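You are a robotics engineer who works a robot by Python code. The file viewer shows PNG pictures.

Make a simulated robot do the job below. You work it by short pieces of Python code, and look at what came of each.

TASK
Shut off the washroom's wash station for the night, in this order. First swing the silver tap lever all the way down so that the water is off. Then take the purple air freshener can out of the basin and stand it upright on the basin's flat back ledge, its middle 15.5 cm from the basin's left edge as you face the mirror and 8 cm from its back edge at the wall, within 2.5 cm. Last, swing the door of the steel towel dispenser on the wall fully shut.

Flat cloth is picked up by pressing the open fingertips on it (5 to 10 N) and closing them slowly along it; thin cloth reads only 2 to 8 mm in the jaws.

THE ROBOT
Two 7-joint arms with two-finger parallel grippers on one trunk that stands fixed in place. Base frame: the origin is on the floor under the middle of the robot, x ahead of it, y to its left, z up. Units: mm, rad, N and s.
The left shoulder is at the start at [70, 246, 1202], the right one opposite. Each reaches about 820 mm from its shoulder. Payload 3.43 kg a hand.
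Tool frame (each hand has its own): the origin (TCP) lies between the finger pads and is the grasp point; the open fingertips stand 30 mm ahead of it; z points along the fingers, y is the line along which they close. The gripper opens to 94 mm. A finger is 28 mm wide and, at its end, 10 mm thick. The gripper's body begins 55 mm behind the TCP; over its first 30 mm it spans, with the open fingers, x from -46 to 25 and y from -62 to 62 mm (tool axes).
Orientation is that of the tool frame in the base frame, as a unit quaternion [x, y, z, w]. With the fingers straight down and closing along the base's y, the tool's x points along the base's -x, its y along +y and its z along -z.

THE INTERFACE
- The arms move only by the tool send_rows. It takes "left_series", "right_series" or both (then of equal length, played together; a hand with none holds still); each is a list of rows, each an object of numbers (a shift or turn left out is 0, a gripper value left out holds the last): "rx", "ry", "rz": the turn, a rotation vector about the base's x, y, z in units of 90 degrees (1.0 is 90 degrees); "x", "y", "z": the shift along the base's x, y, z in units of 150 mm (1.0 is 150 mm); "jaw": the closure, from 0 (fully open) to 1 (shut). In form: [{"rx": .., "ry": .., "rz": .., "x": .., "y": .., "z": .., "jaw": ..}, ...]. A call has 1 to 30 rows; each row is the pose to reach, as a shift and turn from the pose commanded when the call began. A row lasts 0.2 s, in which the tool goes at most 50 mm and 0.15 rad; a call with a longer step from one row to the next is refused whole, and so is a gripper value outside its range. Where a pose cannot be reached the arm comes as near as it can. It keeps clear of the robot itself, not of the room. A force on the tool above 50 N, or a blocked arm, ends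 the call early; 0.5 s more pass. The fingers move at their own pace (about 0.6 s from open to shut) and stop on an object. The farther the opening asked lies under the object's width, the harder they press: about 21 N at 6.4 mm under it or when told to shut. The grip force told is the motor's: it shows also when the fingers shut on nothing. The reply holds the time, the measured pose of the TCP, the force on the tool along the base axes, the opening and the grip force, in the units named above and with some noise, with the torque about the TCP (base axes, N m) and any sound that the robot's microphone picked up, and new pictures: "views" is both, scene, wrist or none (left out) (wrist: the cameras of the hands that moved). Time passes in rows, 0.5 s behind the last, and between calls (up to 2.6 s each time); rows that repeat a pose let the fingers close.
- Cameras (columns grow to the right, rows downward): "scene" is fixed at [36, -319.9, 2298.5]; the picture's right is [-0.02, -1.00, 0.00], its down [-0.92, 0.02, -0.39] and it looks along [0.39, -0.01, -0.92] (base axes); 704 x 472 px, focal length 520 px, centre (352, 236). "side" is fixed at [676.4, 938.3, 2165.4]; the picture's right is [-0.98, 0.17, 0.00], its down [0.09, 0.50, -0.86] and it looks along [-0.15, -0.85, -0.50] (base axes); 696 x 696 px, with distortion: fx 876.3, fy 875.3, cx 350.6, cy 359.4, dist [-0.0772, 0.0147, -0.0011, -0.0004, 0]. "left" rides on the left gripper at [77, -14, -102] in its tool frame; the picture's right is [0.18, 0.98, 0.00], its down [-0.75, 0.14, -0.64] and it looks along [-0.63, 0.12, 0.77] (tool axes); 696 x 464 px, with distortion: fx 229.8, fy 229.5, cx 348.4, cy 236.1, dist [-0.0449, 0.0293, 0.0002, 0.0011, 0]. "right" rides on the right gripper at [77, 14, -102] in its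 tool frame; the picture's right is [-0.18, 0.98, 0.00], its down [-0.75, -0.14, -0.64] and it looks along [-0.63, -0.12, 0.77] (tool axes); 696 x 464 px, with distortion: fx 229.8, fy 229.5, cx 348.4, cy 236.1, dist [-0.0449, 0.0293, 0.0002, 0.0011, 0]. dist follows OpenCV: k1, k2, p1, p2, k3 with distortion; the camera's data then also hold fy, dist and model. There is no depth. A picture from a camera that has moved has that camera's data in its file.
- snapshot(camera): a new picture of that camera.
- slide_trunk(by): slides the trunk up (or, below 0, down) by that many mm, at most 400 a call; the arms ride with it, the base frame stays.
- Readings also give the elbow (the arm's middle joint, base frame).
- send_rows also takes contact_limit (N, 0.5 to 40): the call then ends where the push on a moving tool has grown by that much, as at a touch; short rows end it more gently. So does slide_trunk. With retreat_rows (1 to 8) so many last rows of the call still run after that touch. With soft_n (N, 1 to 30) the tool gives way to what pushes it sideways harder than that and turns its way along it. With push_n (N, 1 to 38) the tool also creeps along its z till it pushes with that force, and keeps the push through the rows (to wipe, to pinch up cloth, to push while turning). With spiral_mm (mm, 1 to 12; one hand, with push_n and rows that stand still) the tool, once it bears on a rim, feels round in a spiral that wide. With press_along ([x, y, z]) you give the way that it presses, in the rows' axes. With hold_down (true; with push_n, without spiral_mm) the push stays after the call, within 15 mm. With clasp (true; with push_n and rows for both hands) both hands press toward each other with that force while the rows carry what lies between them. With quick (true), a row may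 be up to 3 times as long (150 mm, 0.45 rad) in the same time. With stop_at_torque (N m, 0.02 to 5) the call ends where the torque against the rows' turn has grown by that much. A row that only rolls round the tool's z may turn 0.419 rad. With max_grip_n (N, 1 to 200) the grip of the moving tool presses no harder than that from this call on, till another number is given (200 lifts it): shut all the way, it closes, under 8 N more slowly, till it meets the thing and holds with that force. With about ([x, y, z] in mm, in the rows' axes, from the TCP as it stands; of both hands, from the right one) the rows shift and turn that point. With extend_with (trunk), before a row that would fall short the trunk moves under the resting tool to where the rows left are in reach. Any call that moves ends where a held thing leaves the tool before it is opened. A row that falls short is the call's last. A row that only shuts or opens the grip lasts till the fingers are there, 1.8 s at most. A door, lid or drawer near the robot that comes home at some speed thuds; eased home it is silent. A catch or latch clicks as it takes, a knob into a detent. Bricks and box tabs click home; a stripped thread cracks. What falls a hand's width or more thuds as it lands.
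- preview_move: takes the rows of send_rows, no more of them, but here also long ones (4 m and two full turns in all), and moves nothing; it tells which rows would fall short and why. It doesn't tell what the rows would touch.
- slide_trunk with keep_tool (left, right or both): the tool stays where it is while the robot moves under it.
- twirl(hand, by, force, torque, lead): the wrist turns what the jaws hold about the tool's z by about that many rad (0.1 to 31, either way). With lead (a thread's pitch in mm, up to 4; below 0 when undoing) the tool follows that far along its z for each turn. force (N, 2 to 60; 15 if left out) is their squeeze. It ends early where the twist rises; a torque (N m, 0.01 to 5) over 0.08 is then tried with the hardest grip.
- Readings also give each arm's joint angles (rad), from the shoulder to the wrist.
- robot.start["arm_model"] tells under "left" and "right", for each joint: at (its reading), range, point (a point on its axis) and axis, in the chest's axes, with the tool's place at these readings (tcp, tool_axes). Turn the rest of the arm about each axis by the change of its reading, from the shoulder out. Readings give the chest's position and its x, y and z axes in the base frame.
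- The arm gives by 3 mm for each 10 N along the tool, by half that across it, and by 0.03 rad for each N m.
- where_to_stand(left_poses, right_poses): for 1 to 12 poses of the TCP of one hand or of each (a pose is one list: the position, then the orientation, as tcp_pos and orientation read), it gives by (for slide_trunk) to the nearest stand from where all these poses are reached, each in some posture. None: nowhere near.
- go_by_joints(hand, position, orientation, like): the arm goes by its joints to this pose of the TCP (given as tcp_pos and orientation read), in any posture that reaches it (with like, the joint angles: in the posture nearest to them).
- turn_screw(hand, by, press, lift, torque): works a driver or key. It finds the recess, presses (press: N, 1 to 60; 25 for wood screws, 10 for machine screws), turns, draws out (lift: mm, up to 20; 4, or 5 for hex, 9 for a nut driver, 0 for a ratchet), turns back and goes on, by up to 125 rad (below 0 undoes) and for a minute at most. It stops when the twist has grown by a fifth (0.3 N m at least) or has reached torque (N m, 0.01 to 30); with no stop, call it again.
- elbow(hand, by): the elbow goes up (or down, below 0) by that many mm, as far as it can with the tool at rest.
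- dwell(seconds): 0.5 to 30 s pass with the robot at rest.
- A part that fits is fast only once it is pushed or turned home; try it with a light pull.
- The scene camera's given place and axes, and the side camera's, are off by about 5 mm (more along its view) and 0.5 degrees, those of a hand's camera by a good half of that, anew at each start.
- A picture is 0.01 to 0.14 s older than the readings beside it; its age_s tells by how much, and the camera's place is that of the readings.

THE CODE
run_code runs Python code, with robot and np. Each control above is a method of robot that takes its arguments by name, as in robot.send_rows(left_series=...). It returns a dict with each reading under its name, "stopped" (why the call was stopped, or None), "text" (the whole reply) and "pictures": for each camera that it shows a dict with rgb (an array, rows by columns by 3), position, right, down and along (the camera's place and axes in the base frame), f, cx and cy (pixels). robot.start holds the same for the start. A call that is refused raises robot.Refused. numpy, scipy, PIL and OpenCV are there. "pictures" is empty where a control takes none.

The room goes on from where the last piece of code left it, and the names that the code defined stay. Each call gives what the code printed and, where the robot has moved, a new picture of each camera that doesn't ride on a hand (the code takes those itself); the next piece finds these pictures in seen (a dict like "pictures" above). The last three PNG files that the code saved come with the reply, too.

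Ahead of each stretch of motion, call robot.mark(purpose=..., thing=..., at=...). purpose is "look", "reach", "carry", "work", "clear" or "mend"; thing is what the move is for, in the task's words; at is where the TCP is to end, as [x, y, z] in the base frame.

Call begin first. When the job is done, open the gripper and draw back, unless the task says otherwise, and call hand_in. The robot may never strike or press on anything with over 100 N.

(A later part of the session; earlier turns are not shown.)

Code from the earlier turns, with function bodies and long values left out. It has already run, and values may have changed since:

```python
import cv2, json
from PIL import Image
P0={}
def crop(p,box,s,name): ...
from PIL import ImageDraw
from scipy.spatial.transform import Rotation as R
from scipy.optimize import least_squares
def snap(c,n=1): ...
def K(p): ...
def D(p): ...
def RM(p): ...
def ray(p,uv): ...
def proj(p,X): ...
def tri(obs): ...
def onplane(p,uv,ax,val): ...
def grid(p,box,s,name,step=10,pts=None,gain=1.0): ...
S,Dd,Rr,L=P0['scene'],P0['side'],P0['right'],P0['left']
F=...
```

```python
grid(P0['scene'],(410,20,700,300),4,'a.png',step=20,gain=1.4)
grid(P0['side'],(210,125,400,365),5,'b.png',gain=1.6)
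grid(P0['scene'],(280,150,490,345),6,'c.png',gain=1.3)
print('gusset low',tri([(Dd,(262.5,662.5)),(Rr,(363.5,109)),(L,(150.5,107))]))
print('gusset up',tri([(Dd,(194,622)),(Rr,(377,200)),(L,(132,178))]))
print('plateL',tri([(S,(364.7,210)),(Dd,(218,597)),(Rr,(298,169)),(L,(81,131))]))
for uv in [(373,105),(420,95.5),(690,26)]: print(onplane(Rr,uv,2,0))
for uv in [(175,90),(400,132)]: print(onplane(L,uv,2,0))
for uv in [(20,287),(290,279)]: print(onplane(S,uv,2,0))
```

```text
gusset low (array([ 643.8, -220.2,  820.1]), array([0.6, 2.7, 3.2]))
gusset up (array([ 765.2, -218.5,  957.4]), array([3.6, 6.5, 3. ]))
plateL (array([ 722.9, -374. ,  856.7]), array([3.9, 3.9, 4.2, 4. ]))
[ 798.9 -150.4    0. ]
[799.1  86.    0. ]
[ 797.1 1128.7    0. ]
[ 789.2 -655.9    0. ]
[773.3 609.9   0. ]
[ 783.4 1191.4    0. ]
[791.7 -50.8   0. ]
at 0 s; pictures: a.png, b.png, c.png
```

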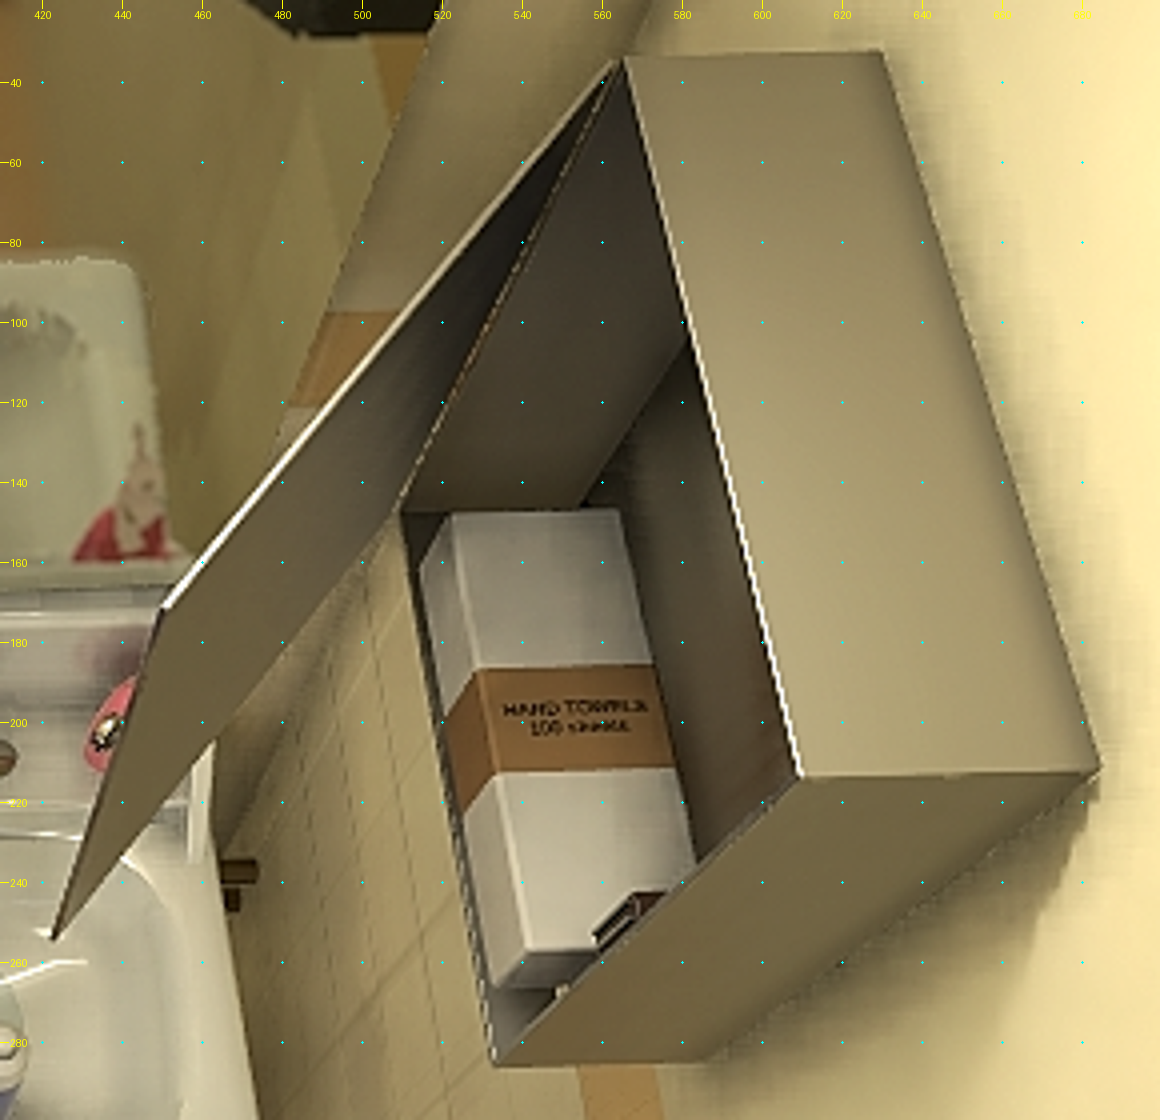

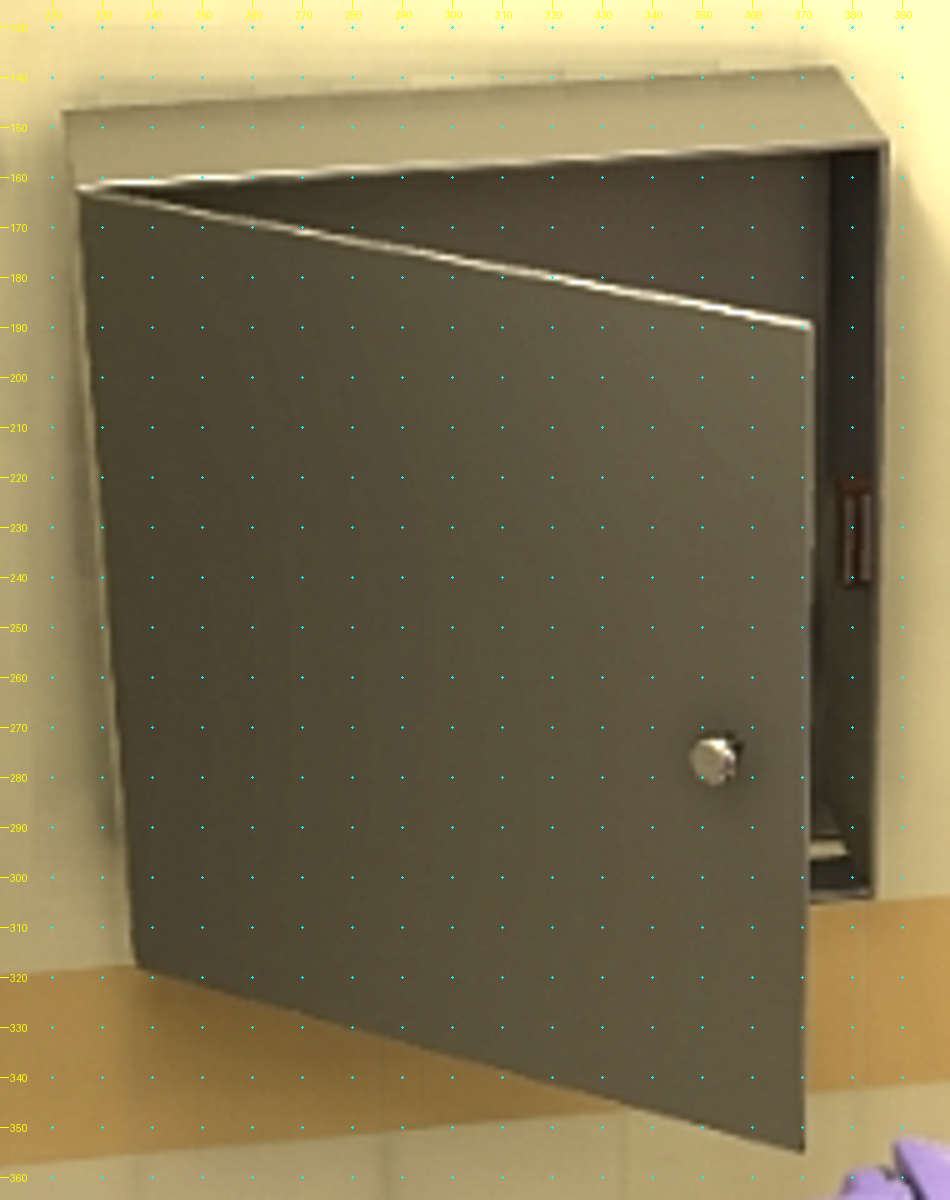

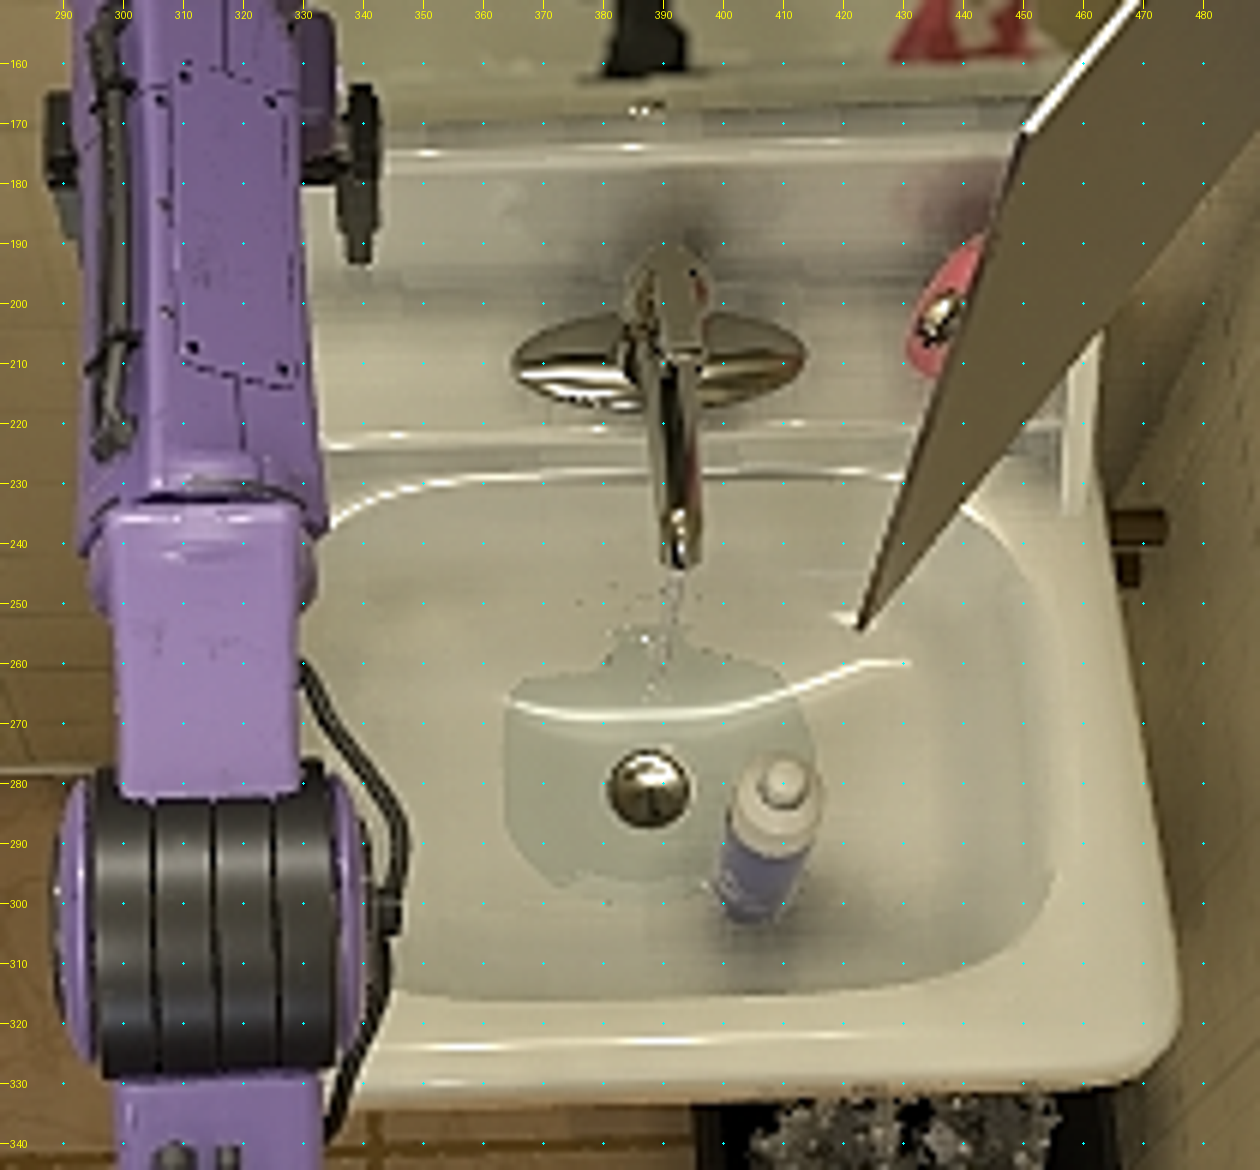

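```python
OBS={'drain':dict(scene=(387.5,281),side=(306.3,609),right=(250.5,64.5)),
'cantop':dict(scene=(410,279.5),side=(325,528.3),right=(151.5,29.5)),
'levertip':dict(scene=(393,208.5),side=(243,516),right=(221.5,173.5)),
'plateL':dict(scene=(364.7,210),side=(218,597),right=(298,169),left=(81,131)),
'guslow':dict(side=(262.5,662.5),right=(363.5,109),left=(150.5,107)),
'gusRlow':dict(scene=(458.5,235.5),right=(167,152)),
'doorT':dict(scene=(450.3,171.7),side=(372,189.5)),
'doorB':dict(scene=(422.7,254.5),side=(370.3,355)),
'boxTFfar':dict(scene=(565.5,33.7),side=(224.7,161.7)),
'boxTFnear':dict(scene=(610,213.7),side=(387.2,153)),
'boxTWfar':dict(scene=(630,32),side=(222,146.5)),
'boxTWnear':dict(scene=(684.5,212),side=(376.7,137.7)),
'boxBFnear':dict(scene=(532.5,286.3),side=(384.5,304.3)),
'boxBFfar':dict(scene=(508.7,147),side=(236.5,318)),
'knob':dict(scene=(434.5,204),side=(351.7,277)),
'ftipR':dict(scene=(339.3,188),right=(276.8,214.5)),
}
del OBS['ftipR']
cams=['scene','side','right','left']
def adj(p,v):
    q=dict(p);M=R.from_rotvec(v[3:]).as_matrix()
    q['position']=p['position']+v[:3]
    for k in['right','down','along']:q[k]=M@p[k]
    return q
names=list(OBS)
X0=np.array([tri([(P0[c],uv) for c,uv in OBS[n].items()])[0] for n in names])
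def resid(x):
    C={c:adj(P0[c],x[6*i:6*i+6]) for i,c in enumerate(cams)}
    X=dict(zip(names,x[24:].reshape(-1,3)));r=[]
    for i,c in enumerate(cams):
        s=1 if i<2 else .6
        r+=list(x[6*i:6*i+3]/(4*s))+list(x[6*i+3:6*i+6]/(.006*s))
    for n in names:
        for c,uv in OBS[n].items(): r+=list((proj(C[c],X[n])-uv)/.6)
    for a,b in [('boxTFfar','boxTFnear'),('boxTWfar','boxTWnear'),('boxTFfar','boxTWfar'),('boxBFnear','boxBFfar'),('doorT','boxTFfar'),('doorB','boxBFfar'),('guslow','gusRlow')]: r.append((X[a][2]-X[b][2])/1.5)
    for a,b in [('doorT','doorB'),('boxTFnear','boxBFnear'),('boxTFfar','boxBFfar')]: r+=list((X[a][:2]-X[b][:2])/1.5)
    # right hand's near finger tip outer edge in side
    r+=list((proj(C['side'],[624.4,-246+47+10,1218.4-30])-(264.5,526.8))/1.0)
    return np.array(r)
sol=least_squares(resid,np.r_[np.zeros(24),X0.ravel()],x_scale='jac')
print(sol.cost)
CORR={c:sol.x[6*i:6*i+6] for i,c in enumerate(cams)}
C0={c:adj(P0[c],CORR[c]) for c in cams}
for c in cams: print(c,CORR[c][:3],np.degrees(CORR[c][3:]).round(2).tolist())
XX=dict(zip(names,sol.x[24:].reshape(-1,3)))
for n,x0 in zip(names,X0): print(n,XX[n],x0)
S,Dd,Rr,L=[C0[c] for c in cams]
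for uv in [(373,105),(420,95.5),(690,26)]: print(onplane(Rr,uv,2,0))
for uv in [(175,90),(400,132)]: print(onplane(L,uv,2,0))
for uv in [(20,287),(290,279)]: print(onplane(S,uv,2,0))
print('left edge',[onplane(Rr,uv,2,800) for uv in [(369.5,70),(372,105),(374,135)]])
print('right edge',[onplane(S,uv,2,805) for uv in [(464,232),(470,277),(476,315)]])
print('front edge',[onplane(S,uv,2,805) for uv in [(350,334),(450,331)]])
print('back at left',onplane(Dd,(184.5,677.5),1,-215),onplane(Dd,(174,616),1,-215))
print('ledge front',[onplane(Dd,uv,2,850) for uv in [(237.5,570),(244.5,648)]],[onplane(Rr,uv,2,850) for uv in [(300,143),(360,133)]],onplane(S,(360,223.5),2,850))
print('ledge back',[onplane(Dd,uv,2,850) for uv in [(195.5,570),(197,618)]],[onplane(Rr,uv,2,850) for uv in [(300,187.5),(360,178)]],onplane(S,(360,197),2,850))
```

```text
12.861681398445901
scene [ 1.3 -1.7 -2.7] [0.28, 0.14, -0.15]
side [-2.   3.3 -0.3] [-0.12, -0.13, 0.01]
right [-1.  -0.2 -0.4] [0.0, 0.13, -0.08]
left [1.4 0.1 0.9] [-0.07, -0.16, 0.04]
drain [ 534.7 -439.8  722.5] [ 536.7 -442.3  719.9]
cantop [ 481.7 -489.8  905. ] [ 483.  -492.6  902.3]
levertip [ 654.2 -444.8 1002.2] [ 656.6 -446.6 1001.2]
plateL [ 722.1 -372.2  859.1] [ 722.9 -374.   856.7]
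guslow [ 644.5 -220.6  821.2] [ 643.8 -220.2  820.1]
gusRlow [ 645.1 -657.6  821. ] [ 650.9 -664.2  814.4]
doorT [ 391.5 -464.  1667.2] [ 393.3 -464.7 1666.7]
doorB [ 391.7 -464.7 1341. ] [ 393.1 -466.9 1340.4]
boxTFfar [ 631.3 -667.7 1667.2] [ 633.6 -668.5 1667.5]
boxTFnear [ 321.4 -669.6 1666.7] [ 323.3 -672.5 1665.2]
boxTWfar [ 631.5 -768.6 1667.3] [ 634.1 -770.2 1667.3]
boxTWnear [ 321.1 -768.8 1667.6] [ 323.2 -772.5 1666.6]
boxBFnear [ 321.2 -669.5 1340.7] [ 322.6 -672.5 1339.8]
boxBFfar [ 631.3 -667.7 1340.2] [ 633.8 -670.3 1338.5]
knob [ 424.4 -468.7 1502.7] [ 426.1 -470.2 1502.1]
[ 795. -151.    0.]
[795.5  85.2   0. ]
[ 794.9 1127.3    0. ]
[ 795.8 -659.     0. ]
[778.7 608.9   0. ]
[ 784.2 1201.2    0. ]
[787.3 -43.5   0. ]
left edge [array([ 585.4, -199.1,  800. ]), array([ 644.1, -201.6,  800. ]), array([ 703. , -204.5,  800. ])]
right edge [array([ 662.2, -680. ,  805. ]), array([ 515.1, -681.8,  805. ]), array([ 398.7, -686. ,  805. ])]
front edge [array([ 353.3, -317. ,  805. ]), array([ 353.9, -605.6,  805. ])]
back at left [ 795.4 -215.   814.6] [ 796.8 -215.   981.1]
ledge front [array([ 676.1, -453.1,  850. ]), array([ 677.1, -237. ,  850. ])] [array([ 675.5, -354.8,  850. ]), array([ 679.2, -233.5,  850. ])] [ 680.6 -356.2  850. ]
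ledge back [array([ 764.3, -468.1,  850. ]), array([ 765., -330.,  850.])] [array([ 770.9, -386.1,  850. ]), array([ 773.4, -248.2,  850. ])] [ 770.7 -359.2  850. ]
at 0 s; pictures: none, as the robot has not moved
```

```python
for n,uv in [('dome',(212.5,545)),('dometop',(211,536)),('lever mid top',(226,526.5)),('tip top',(242.5,515.5)),('tip low',(244,518.5)),('spout root',(224,556)),('spout bend',(268,544))]: print(n,onplane(Dd,uv,1,-445))
def circle(c,r,ax=(0,0,1),n=24):
    ax=np.array(ax,float);ax/=np.linalg.norm(ax);u=np.cross(ax,[0,1,0]);u/=np.linalg.norm(u);v=np.cross(ax,u)
    t=np.linspace(0,2*np.pi,n,endpoint=False);return np.array(c)+r*(np.outer(np.cos(t),u)+np.outer(np.sin(t),v))
sil=[(Dd,(315.6,541)),(Dd,(335,539)),(Dd,(316,555)),(Dd,(335.4,555)),(Dd,(317.2,586)),(Dd,(335.7,586)),
(Rr,(178,13.5)),(Rr,(206,19.5)),(Rr,(192,52.3)),(Rr,(218,51)),(S,(400.7,287)),(S,(399.2,295)),(S,(415,289)),(S,(412,299))]
def cylfit(sil,x0,z0):
    def f(x):
        c=np.array([x[0],x[1],z0]);a=np.array([x[2],x[3],1]);out=[]
        for p,uv in sil:
            o,d=ray(p,uv);n=np.cross(a,d);out.append(abs((o-c)@n)/np.linalg.norm(n)-x[4])
        return out
    s=least_squares(f,x0);return s.x,s.fun
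x,fun=cylfit(sil,[482,-490,0,0,21],860);print(x.round(3).tolist(),fun)
Q0=R.from_quat([0,1,0,0])
def ori(tilt,yaw=0): return R.from_euler('z',yaw,degrees=True)*R.from_euler('y',-tilt,degrees=True)*Q0
print(ori(35).as_matrix().round(2).tolist())
CMD={'p':np.array([624.3,-246,1219.]),'R':Q0}
def row(p,Rm,jaw=None):
    d=(np.array(p)-CMD['p'])/150; v=(Rm*CMD['R'].inv()).as_rotvec()/(np.pi/2)
    r=dict(x=d[0],y=d[1],z=d[2],rx=v[0],ry=v[1],rz=v[2]); r={k:float(a) for k,a in r.items()}
    if jaw is not None:r['jaw']=float(jaw)
    return r
pv=robot.preview_move(right_series=[row([665,-445,1060+140],ori(20)),row([650,-445,985+140],ori(20)),row([440,-490,940+140],ori(40)),row([482,-490,858+140],ori(40)),row([500,-450,1010+140],ori(40)),row([712,-343,990+140],ori(40))])
print(pv)
```

```text
dome [ 722.  -445.   934.9]
dometop [ 722.9 -445.   959.5]
lever mid top [ 690.8 -445.   980.2]
tip top [ 655.6 -445.  1004.2]
tip low [ 653.1 -445.   996. ]
spout root [ 701.1 -445.   901.3]
spout bend [ 608.3 -445.   920.2]
[481.751, -490.15, 0.008, 0.02, 21.31] [-0.3 -0.1 -0.   0.1 -0.  -0.8  0.6  1.3  1.1  0.2 -0.4 -0.7 -0.3 -0.5]
[[-0.82, 0.0, 0.57], [0.0, 1.0, 0.0], [-0.57, 0.0, -0.82]]
{'stopped': None, 'text': 'every row is in reach', 'every row is in reach': '', 'pictures': {}}
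at 0 s; pictures: scene, side
```

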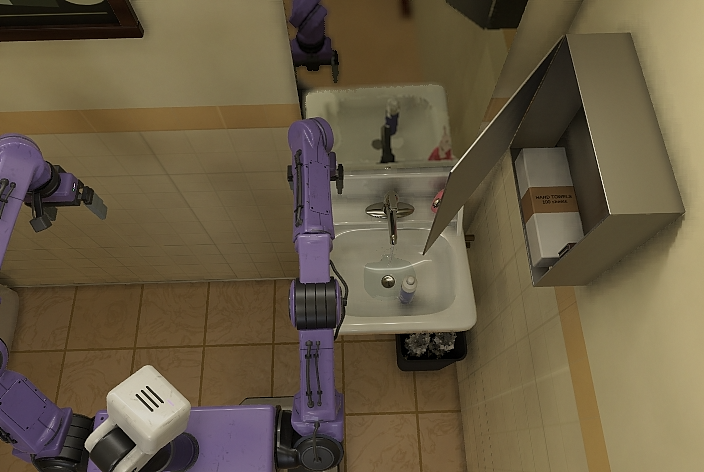

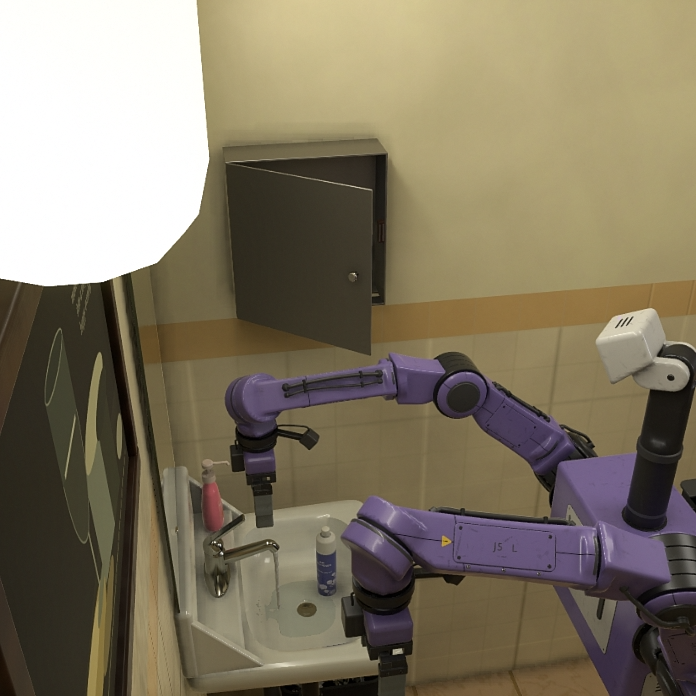

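```python
from scipy.interpolate import CubicSpline,PchipInterpolator
from scipy.spatial.transform import Slerp
def show(r):
    for k in r:
        if k in('text','pictures') or k.startswith('left') or k=='chest axes':continue
        print(k,r[k],end=' | ')
    print()
def plan(wps,vmax=32,wmax=0.11,jaw=None,nmin=3):
    # wps: list of (pos,Rot); smooth path from the commanded pose
    P=np.array([CMD['p']]+[w[0] for w in wps],float);Rs=R.concatenate([CMD['R']]+[w[1] for w in wps])
    seg=np.maximum(np.linalg.norm(np.diff(P,axis=0),axis=1)/vmax,(Rs[1:]*Rs[:-1].inv()).magnitude()/wmax)
    s=np.r_[0,np.cumsum(seg)];sp=PchipInterpolator(s,P);sl=Slerp(s,Rs)
    n=max(nmin,int(np.ceil(s[-1]+2)))
    w=np.ones(n);w[0]=w[-1]=.35
    if n>4:w[1]=w[-2]=.75
    t=np.minimum(np.cumsum(w)/w.sum()*s[-1],s[-1])
    return [(sp(a),sl(a),None if jaw is None else (jaw(a/s[-1]) if callable(jaw) else jaw)) for a in t]
def run(poses,**kw):
    r=robot.send_rows(right_series=[row(*q) for q in poses],**kw)
    if r['stopped']: CMD['p']=np.array(r['right_tcp_pos'],float);CMD['R']=R.from_quat(r['right_orientation'])
    else: CMD['p']=np.array(poses[-1][0],float);CMD['R']=poses[-1][1]
    show(r);return r
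robot.mark(purpose='reach',thing='silver tap lever',at=[670,-445,1058])
r=robot.slide_trunk(by=-130);show(r)
CMD['p']=np.array(r['right_tcp_pos'],float);CMD['R']=R.from_quat(r['right_orientation'])
H1=snap('right',3)
r=run(plan([([670,-445,1058],ori(20))],jaw=1))
H2=snap('right',3)
grid(H1,(0,0,696,330),2,'a.png',step=20)
grid(H2,(0,0,696,330),2,'b.png',step=20)
D2=adj(snap('side',3),CORR['side']);grid(D2,(160,430,350,630),5,'c.png',gain=1.3)
```

```text
stopped None | clock 2.4 | right_tcp_pos [623.8, -245.4, 1090.9] | right_orientation [0.0, 1.0, 0.0, 0.001] | right_ft_force [0.2, 0.1, -0.1] | right_ft_torque [0.02, 0.02, -0.05] | right_width 94.0 | right_grasp_force 0.0 | right_joint angles [2.391, 0.035, 0.068, 0.862, 0.517, -1.855, 0.618] | right_elbow [288.6, -255.5, 1265.1] | trunk travel left (down, up) [-652.0, 188.0] | chest position [0.9, 0.1, 1072.2] | 
stopped None | clock 4.8 | right_tcp_pos [671.0, -447.8, 1057.1] | right_orientation [-0.002, 0.985, 0.002, 0.172] | right_ft_force [-0.1, -0.6, -0.2] | right_ft_torque [-0.03, 0.02, -0.02] | right_width 0.0 | right_grasp_force 16.0 | right_joint angles [2.342, 0.356, -0.054, 0.834, 0.279, -1.346, 0.07] | right_elbow [283.0, -351.2, 1240.4] | right joints allow a turn about the tool's z of [3.142, -3.316] | trunk travel left (down, up) [-652.0, 188.0] | chest position [1.1, 0.0, 1072.1] |
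at 5 s; pictures: scene, side, a.png, b.png, c.png
```

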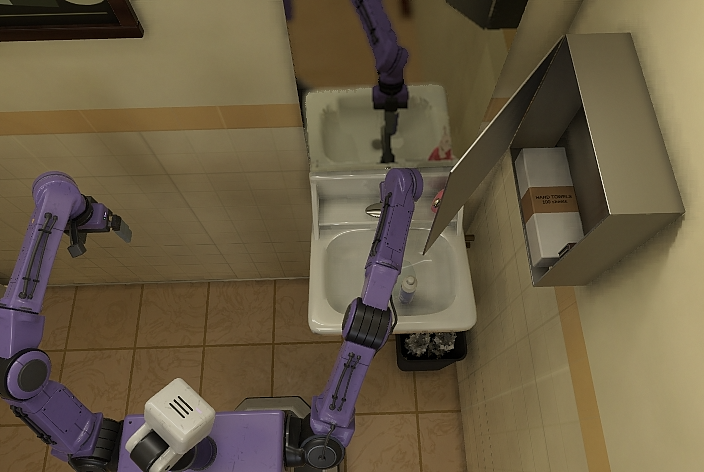

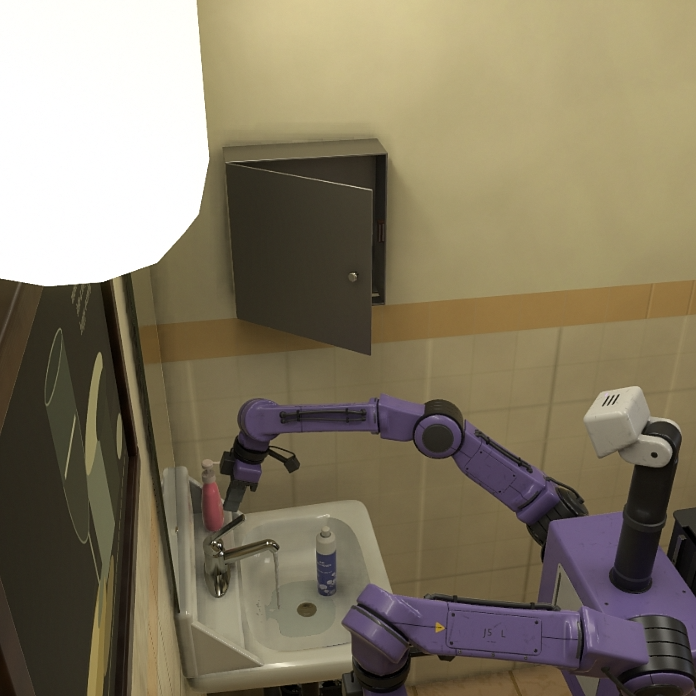

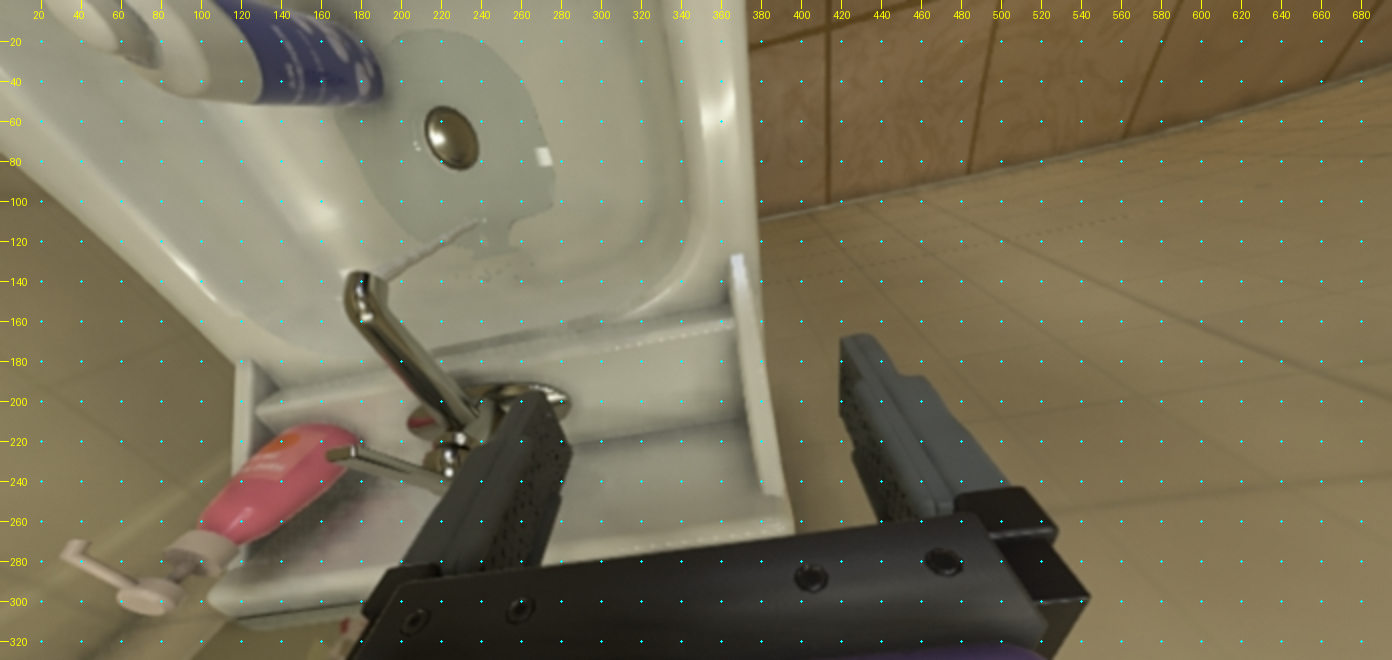

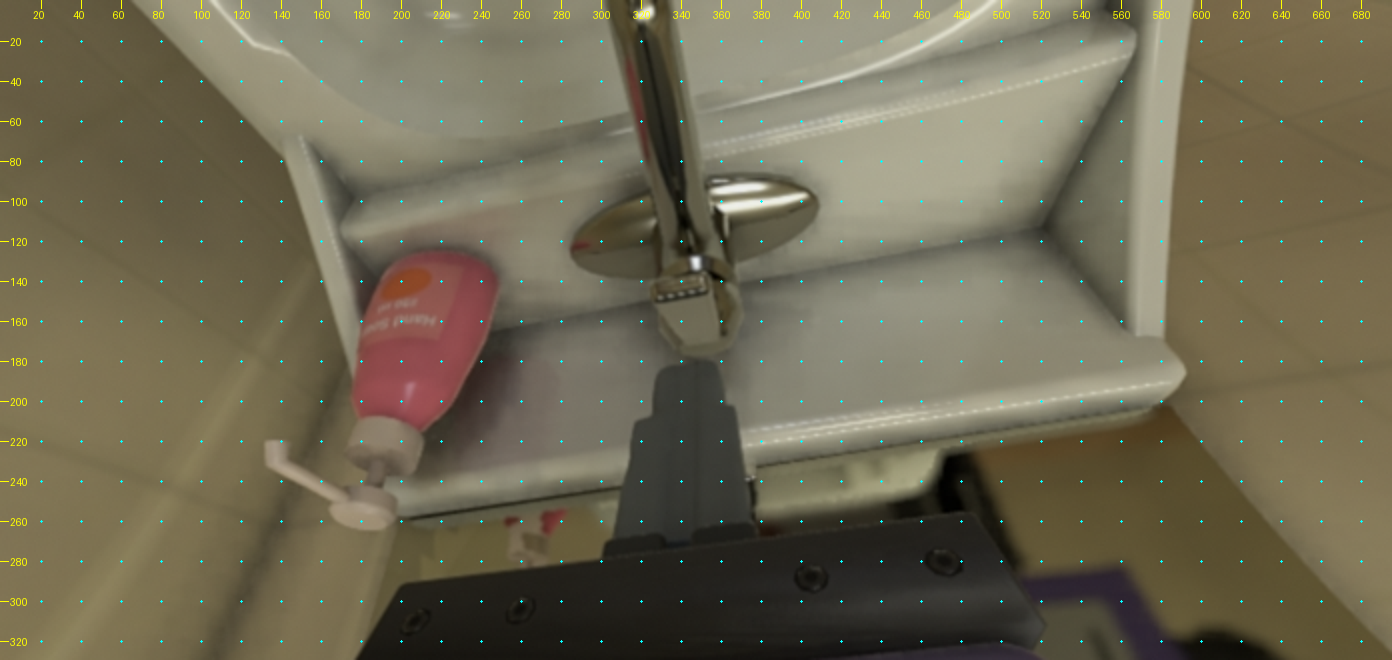

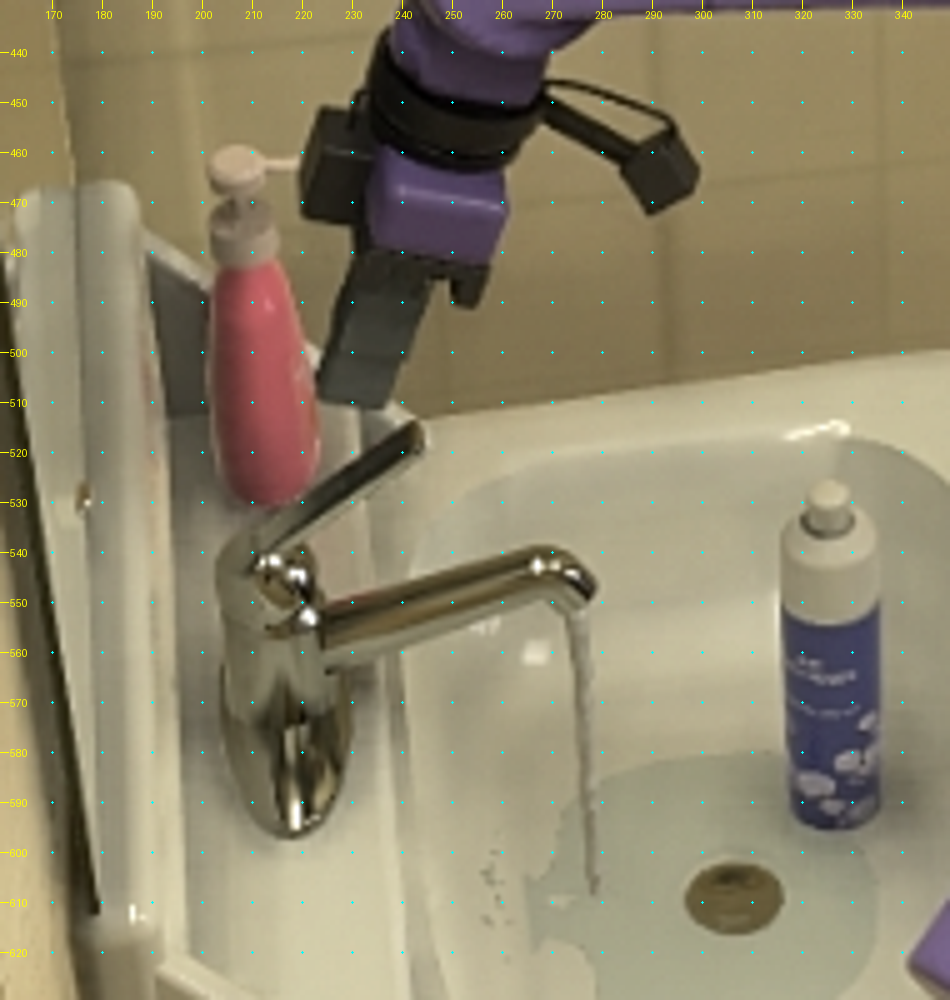

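```python
def hadj(p):
    # carry the hand camera's correction along in its own frame
    M0=RM(P0['right']);M=RM(p);v=CORR['right']
    return adj(p,np.r_[M.T@M0@v[:3],M.T@M0@v[3:]])
h1,h2=hadj(H1),hadj(H2)
S2=adj(snap('scene',3),CORR['scene'])
print('tip',tri([(h2,(339.5,146)),(h1,(171,226.5)),(Rr,(221.5,173.5)),(Dd,(243,516))]))
print('plateL',tri([(h2,(408.5,102)),(h1,(284.5,200.5)),(Rr,(298,169)),(Dd,(218,597)),(L,(81,131))]))
print('plateR',tri([(h2,(284.5,123.5)),(S,(414,209))]))
print('ledge back left corner',tri([(h2,(521,113)),(h1,(370,210.5)),(Rr,(367,177))]))
print('ledge front right',tri([(h2,(170,115)),(h1,(127,206)),(Rr,(171.5,173.5))]))
print('ledge front left',tri([(h2,(567,24)),(h1,(367,160.5)),(Rr,(363,137))]))
print('gusset up',tri([(h2,(574,167)),(h1,(385,247)),(Rr,(377,200))]))
print('left edge',[onplane(h1,uv,2,800) for uv in [(372,5),(377,100),(380,150)]])
print('fingertip',proj(h2,np.array(r['right_tcp_pos'])+R.from_quat(r['right_orientation']).apply([12,0,30])))
grid(S2,(290,150,490,345),6,'a.png',gain=1.3)
```

```text
tip (array([ 655.4, -447. ,  999.8]), array([1.5, 1.5, 1.2, 1.2]))
plateL (array([ 722.2, -372.7,  859.1]), array([0.4, 0.8, 1.8, 1.9, 0.7]))
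plateR (array([ 719.7, -523.7,  856.7]), array([1.7, 1.7]))
ledge back left corner (array([ 765.1, -233.2,  864.1]), array([2.8, 1.6, 1.8]))
ledge front right (array([ 682.2, -651.3,  854.4]), array([1.8, 1.8, 0.3]))
ledge front left (array([ 684.3, -228.1,  854.5]), array([0.4, 1.9, 2.1]))
gusset up (array([ 768. , -220.2,  958.1]), array([1. , 0.9, 1.6]))
left edge [array([ 512.5, -195.5,  800. ]), array([ 614.2, -199.9,  800. ]), array([ 690.1, -203. ,  800. ])]
fingertip [346.1 188.5]
at 5 s; pictures: a.png
```

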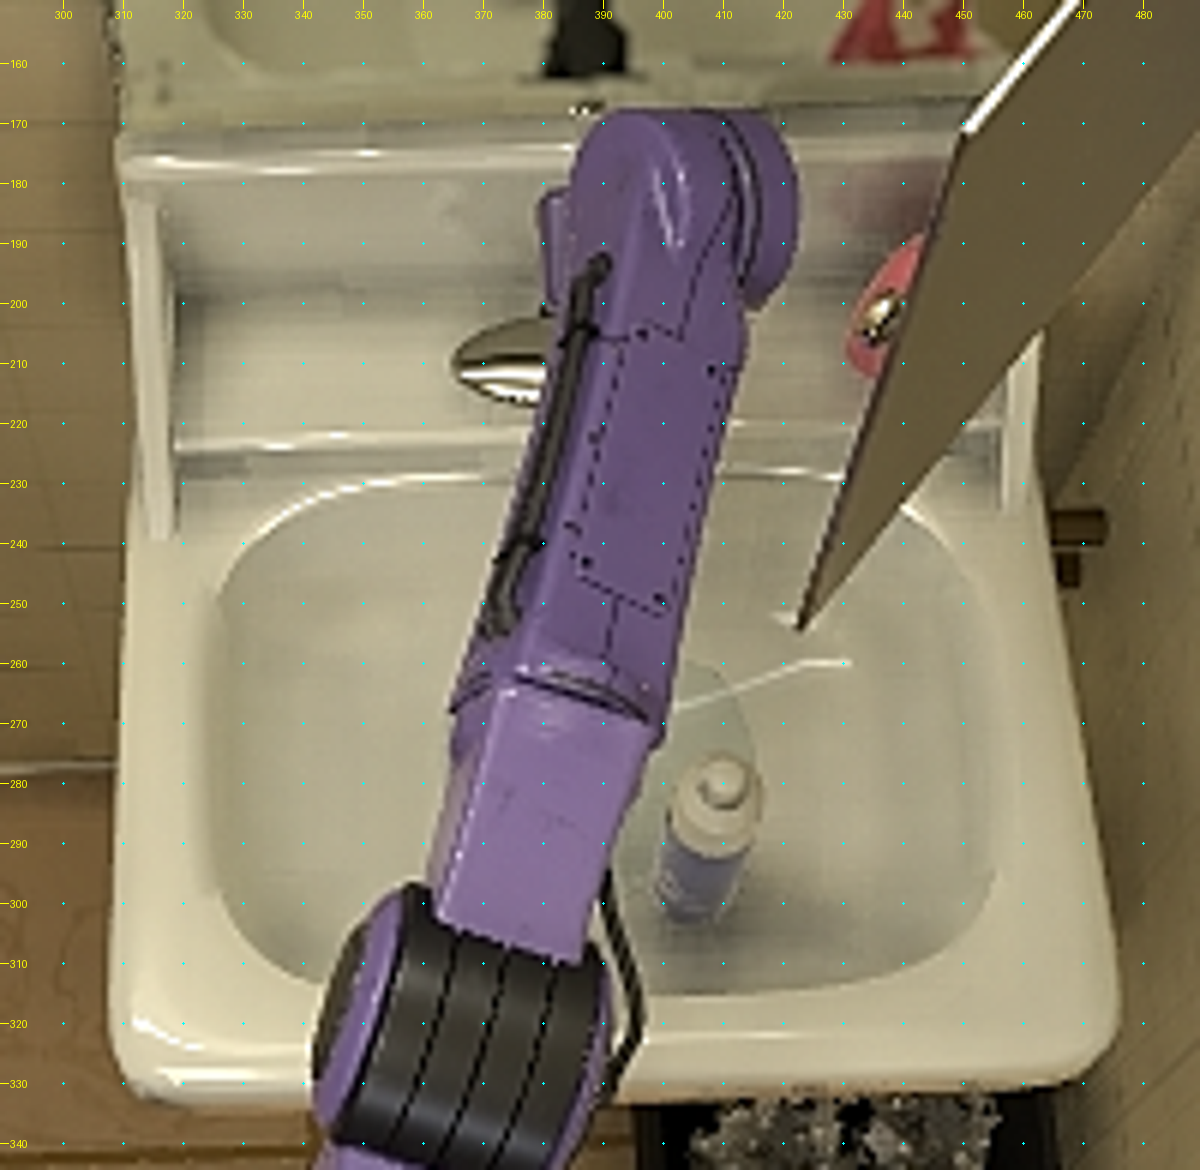

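```python
poses=[([670,-446,z],ori(20),1) for z in np.linspace(1058,1029,6)[1:]]
for a in np.radians(np.linspace(47.5,6,22)[1:]):
    poses.append(([722-81*np.cos(a)+3,-446,935+81*np.sin(a)+34],ori(20),1))
robot.mark(purpose='work',thing='silver tap lever',at=[648,-446,993])
r=run(poses,contact_limit=14)
print(r['text'])
H3=snap('right',3)
grid(H3,(150,0,550,300),3,'a.png',step=20)
D2=adj(snap('side',3),CORR['side']);grid(D2,(160,430,350,630),5,'c.png',gain=1.3)
```

```text
stopped stopped in row 22 (right hand): the force on the tool changed by as much as was asked; the commanded pose now lies on the row's line, as far along as the tool got | clock 9.9 | right_tcp_pos [650.4, -446.6, 997.7] | right_orientation [-0.001, 0.984, -0.003, 0.176] | right_ft_force [0.5, 1.2, -0.4] | right_ft_torque [-0.01, -0.02, 0.02] | right_width 0.0 | right_grasp_force 16.9 | right_joint angles [2.417, 0.372, -0.108, 1.115, 0.188, -1.07, -0.035] | right_elbow [273.9, -354.0, 1250.4] | right joints allow a turn about the tool's z of [3.316, -3.491] | trunk travel left (down, up) [-652.0, 188.0] | chest position [1.0, 0.1, 1072.0] | stopped in row 22 (right hand) the force on the tool changed by as much as was asked; the commanded pose now lies on the row's line, as far along as the tool got | 
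clock: 9.9
left_tcp_pos: [518.4, 246.9, 1212.6]
left_orientation: [0.0, 1.0, 0.0, 0.001]
left_ft_force: [-0.8, -0.2, 1.7]
left_ft_torque: [-0.01, 0.02, 0.01]
left_width: 94.1
left_grasp_force: 0.2
left_joint angles: [2.791, 0.215, 0.311, 1.148, 0.417, -2.105, 0.908]
left_elbow: [195.5, 298.3, 1326.6]
right_tcp_pos: [650.4, -446.6, 997.7]
right_orientation: [-0.001, 0.984, -0.003, 0.176]
right_ft_force: [0.5, 1.2, -0.4]
right_ft_torque: [-0.01, -0.02, 0.02]
right_width: 0.0
right_grasp_force: 16.9
right_joint angles: [2.417, 0.372, -0.108, 1.115, 0.188, -1.07, -0.035]
right_elbow: [273.9, -354.0, 1250.4]
right joints allow a turn about the tool's z of: [3.316, -3.491]
trunk travel left (down, up): [-652.0, 188.0]
chest position: [1.0, 0.1, 1072.0]
chest axes: [[1.0, 0.0001, -0.0001], [-0.0001, 1.0, 0.0], [0.0001, 0.0, 1.0]]
stopped in row 22 (right hand): the force on the tool changed by as much as was asked; the commanded pose now lies on the row's line, as far along as the tool got
at 10 s; pictures: scene, side, a.png, c.png
```

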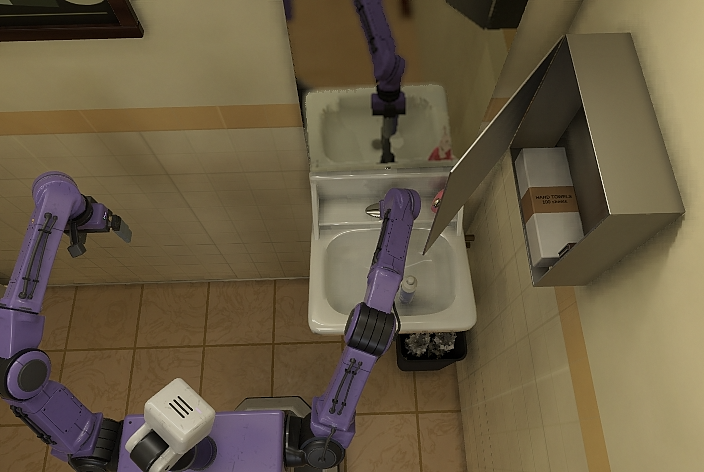

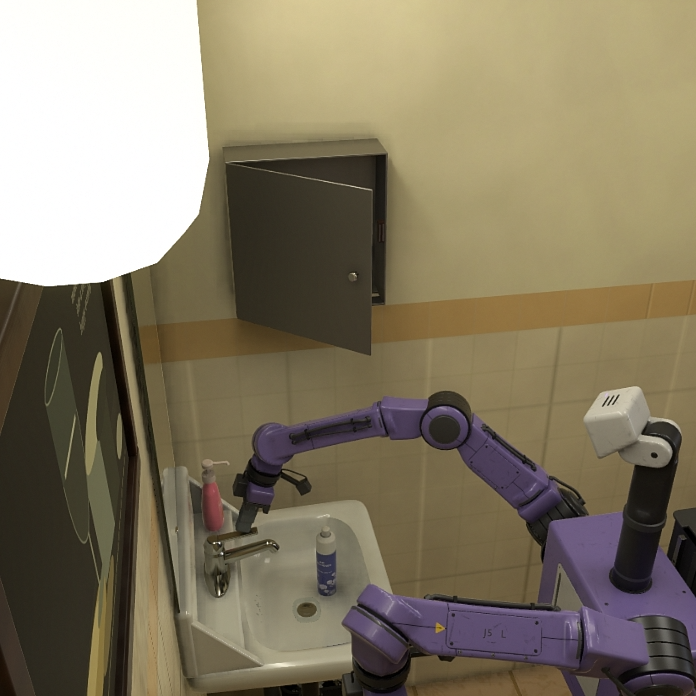

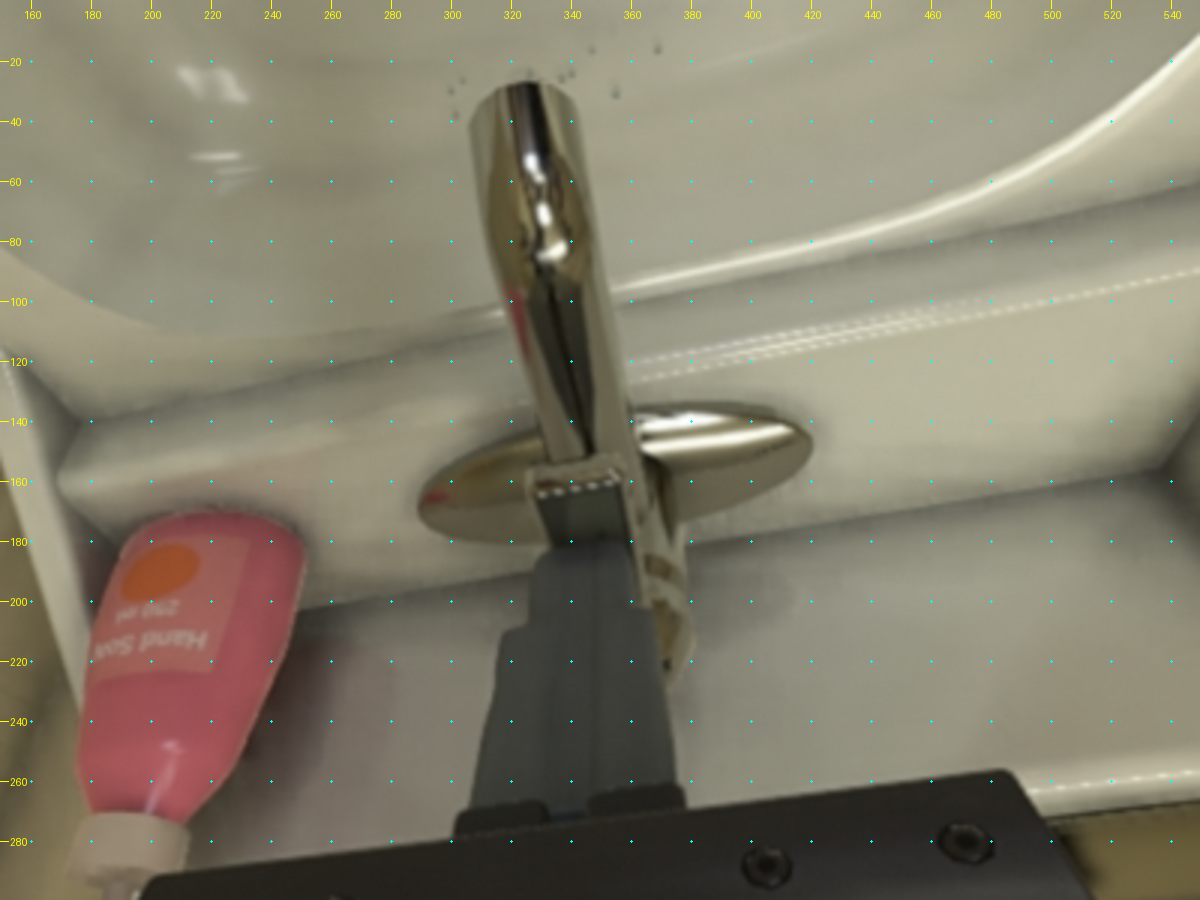

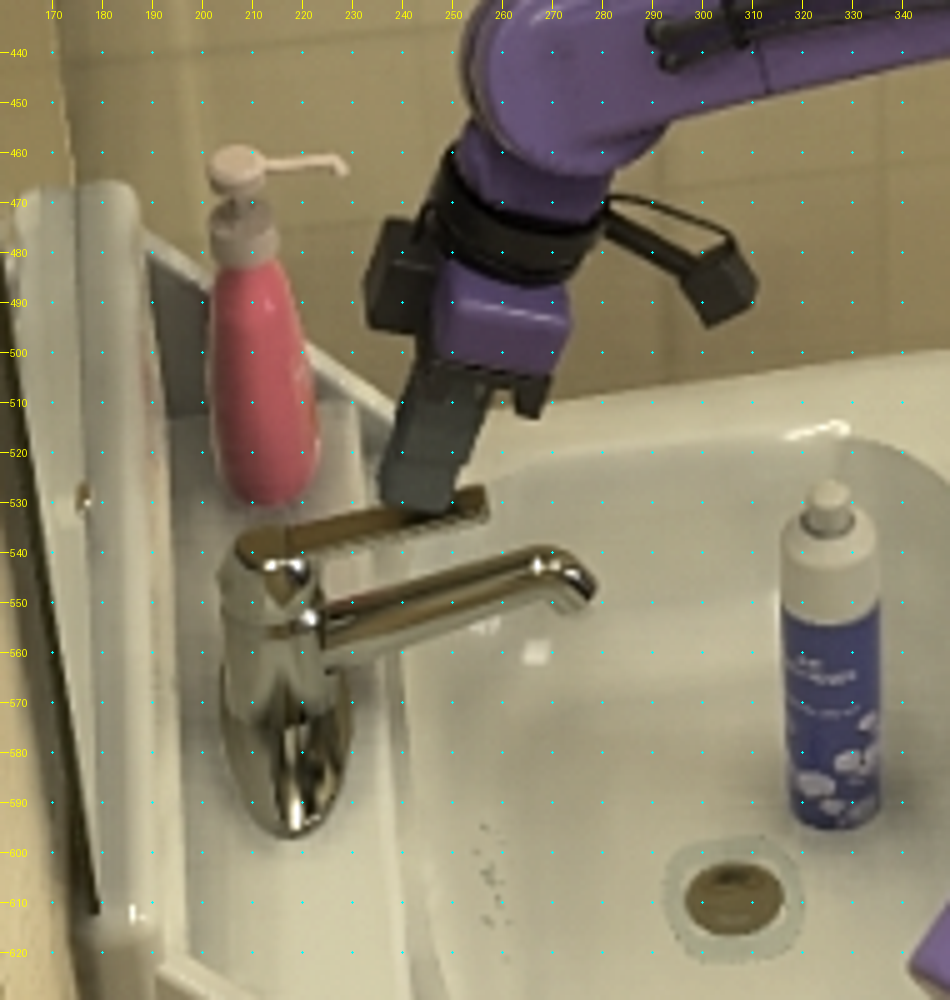

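```python
robot.mark(purpose='reach',thing='purple air freshener can',at=[478,-490,945])
poses=plan([([628,-449,1020],ori(21)),([530,-482,1005],ori(30)),([478,-490,945],ori(35))],jaw=lambda s:1 if s<0.12 else 0)
r=run(poses)
H4=snap('right',3);h4=hadj(H4)
ax=np.array([.008,.02,1]);c=np.array([481.75,-490.15,860])
pts=np.vstack([circle(c+ax*(z-860),21.3,ax) for z in (725,850)]+[XX['cantop']])
grid(h4,(150,0,550,300),3,'a.png',step=20,pts=pts)
D2=adj(snap('side',3),CORR['side']);grid(D2,(190,450,400,630),5,'c.png',gain=1.3,pts=pts)
```

```text
stopped None | clock 12.3 | right_tcp_pos [479.2, -489.3, 946.4] | right_orientation [0.001, 0.955, 0.005, 0.297] | right_ft_force [0.2, -0.1, -0.2] | right_ft_torque [0.01, -0.02, 0.0] | right_width 94.1 | right_grasp_force 0.1 | right_joint angles [2.96, 0.419, -0.579, 2.002, 0.599, -0.372, -1.072] | right_elbow [138.3, -377.4, 1319.5] | right joints allow a turn about the tool's z of [4.363, -1.92] | trunk travel left (down, up) [-652.0, 188.0] | chest position [0.8, -0.3, 1072.6] |
at 12 s; pictures: scene, side, a.png, c.png
```

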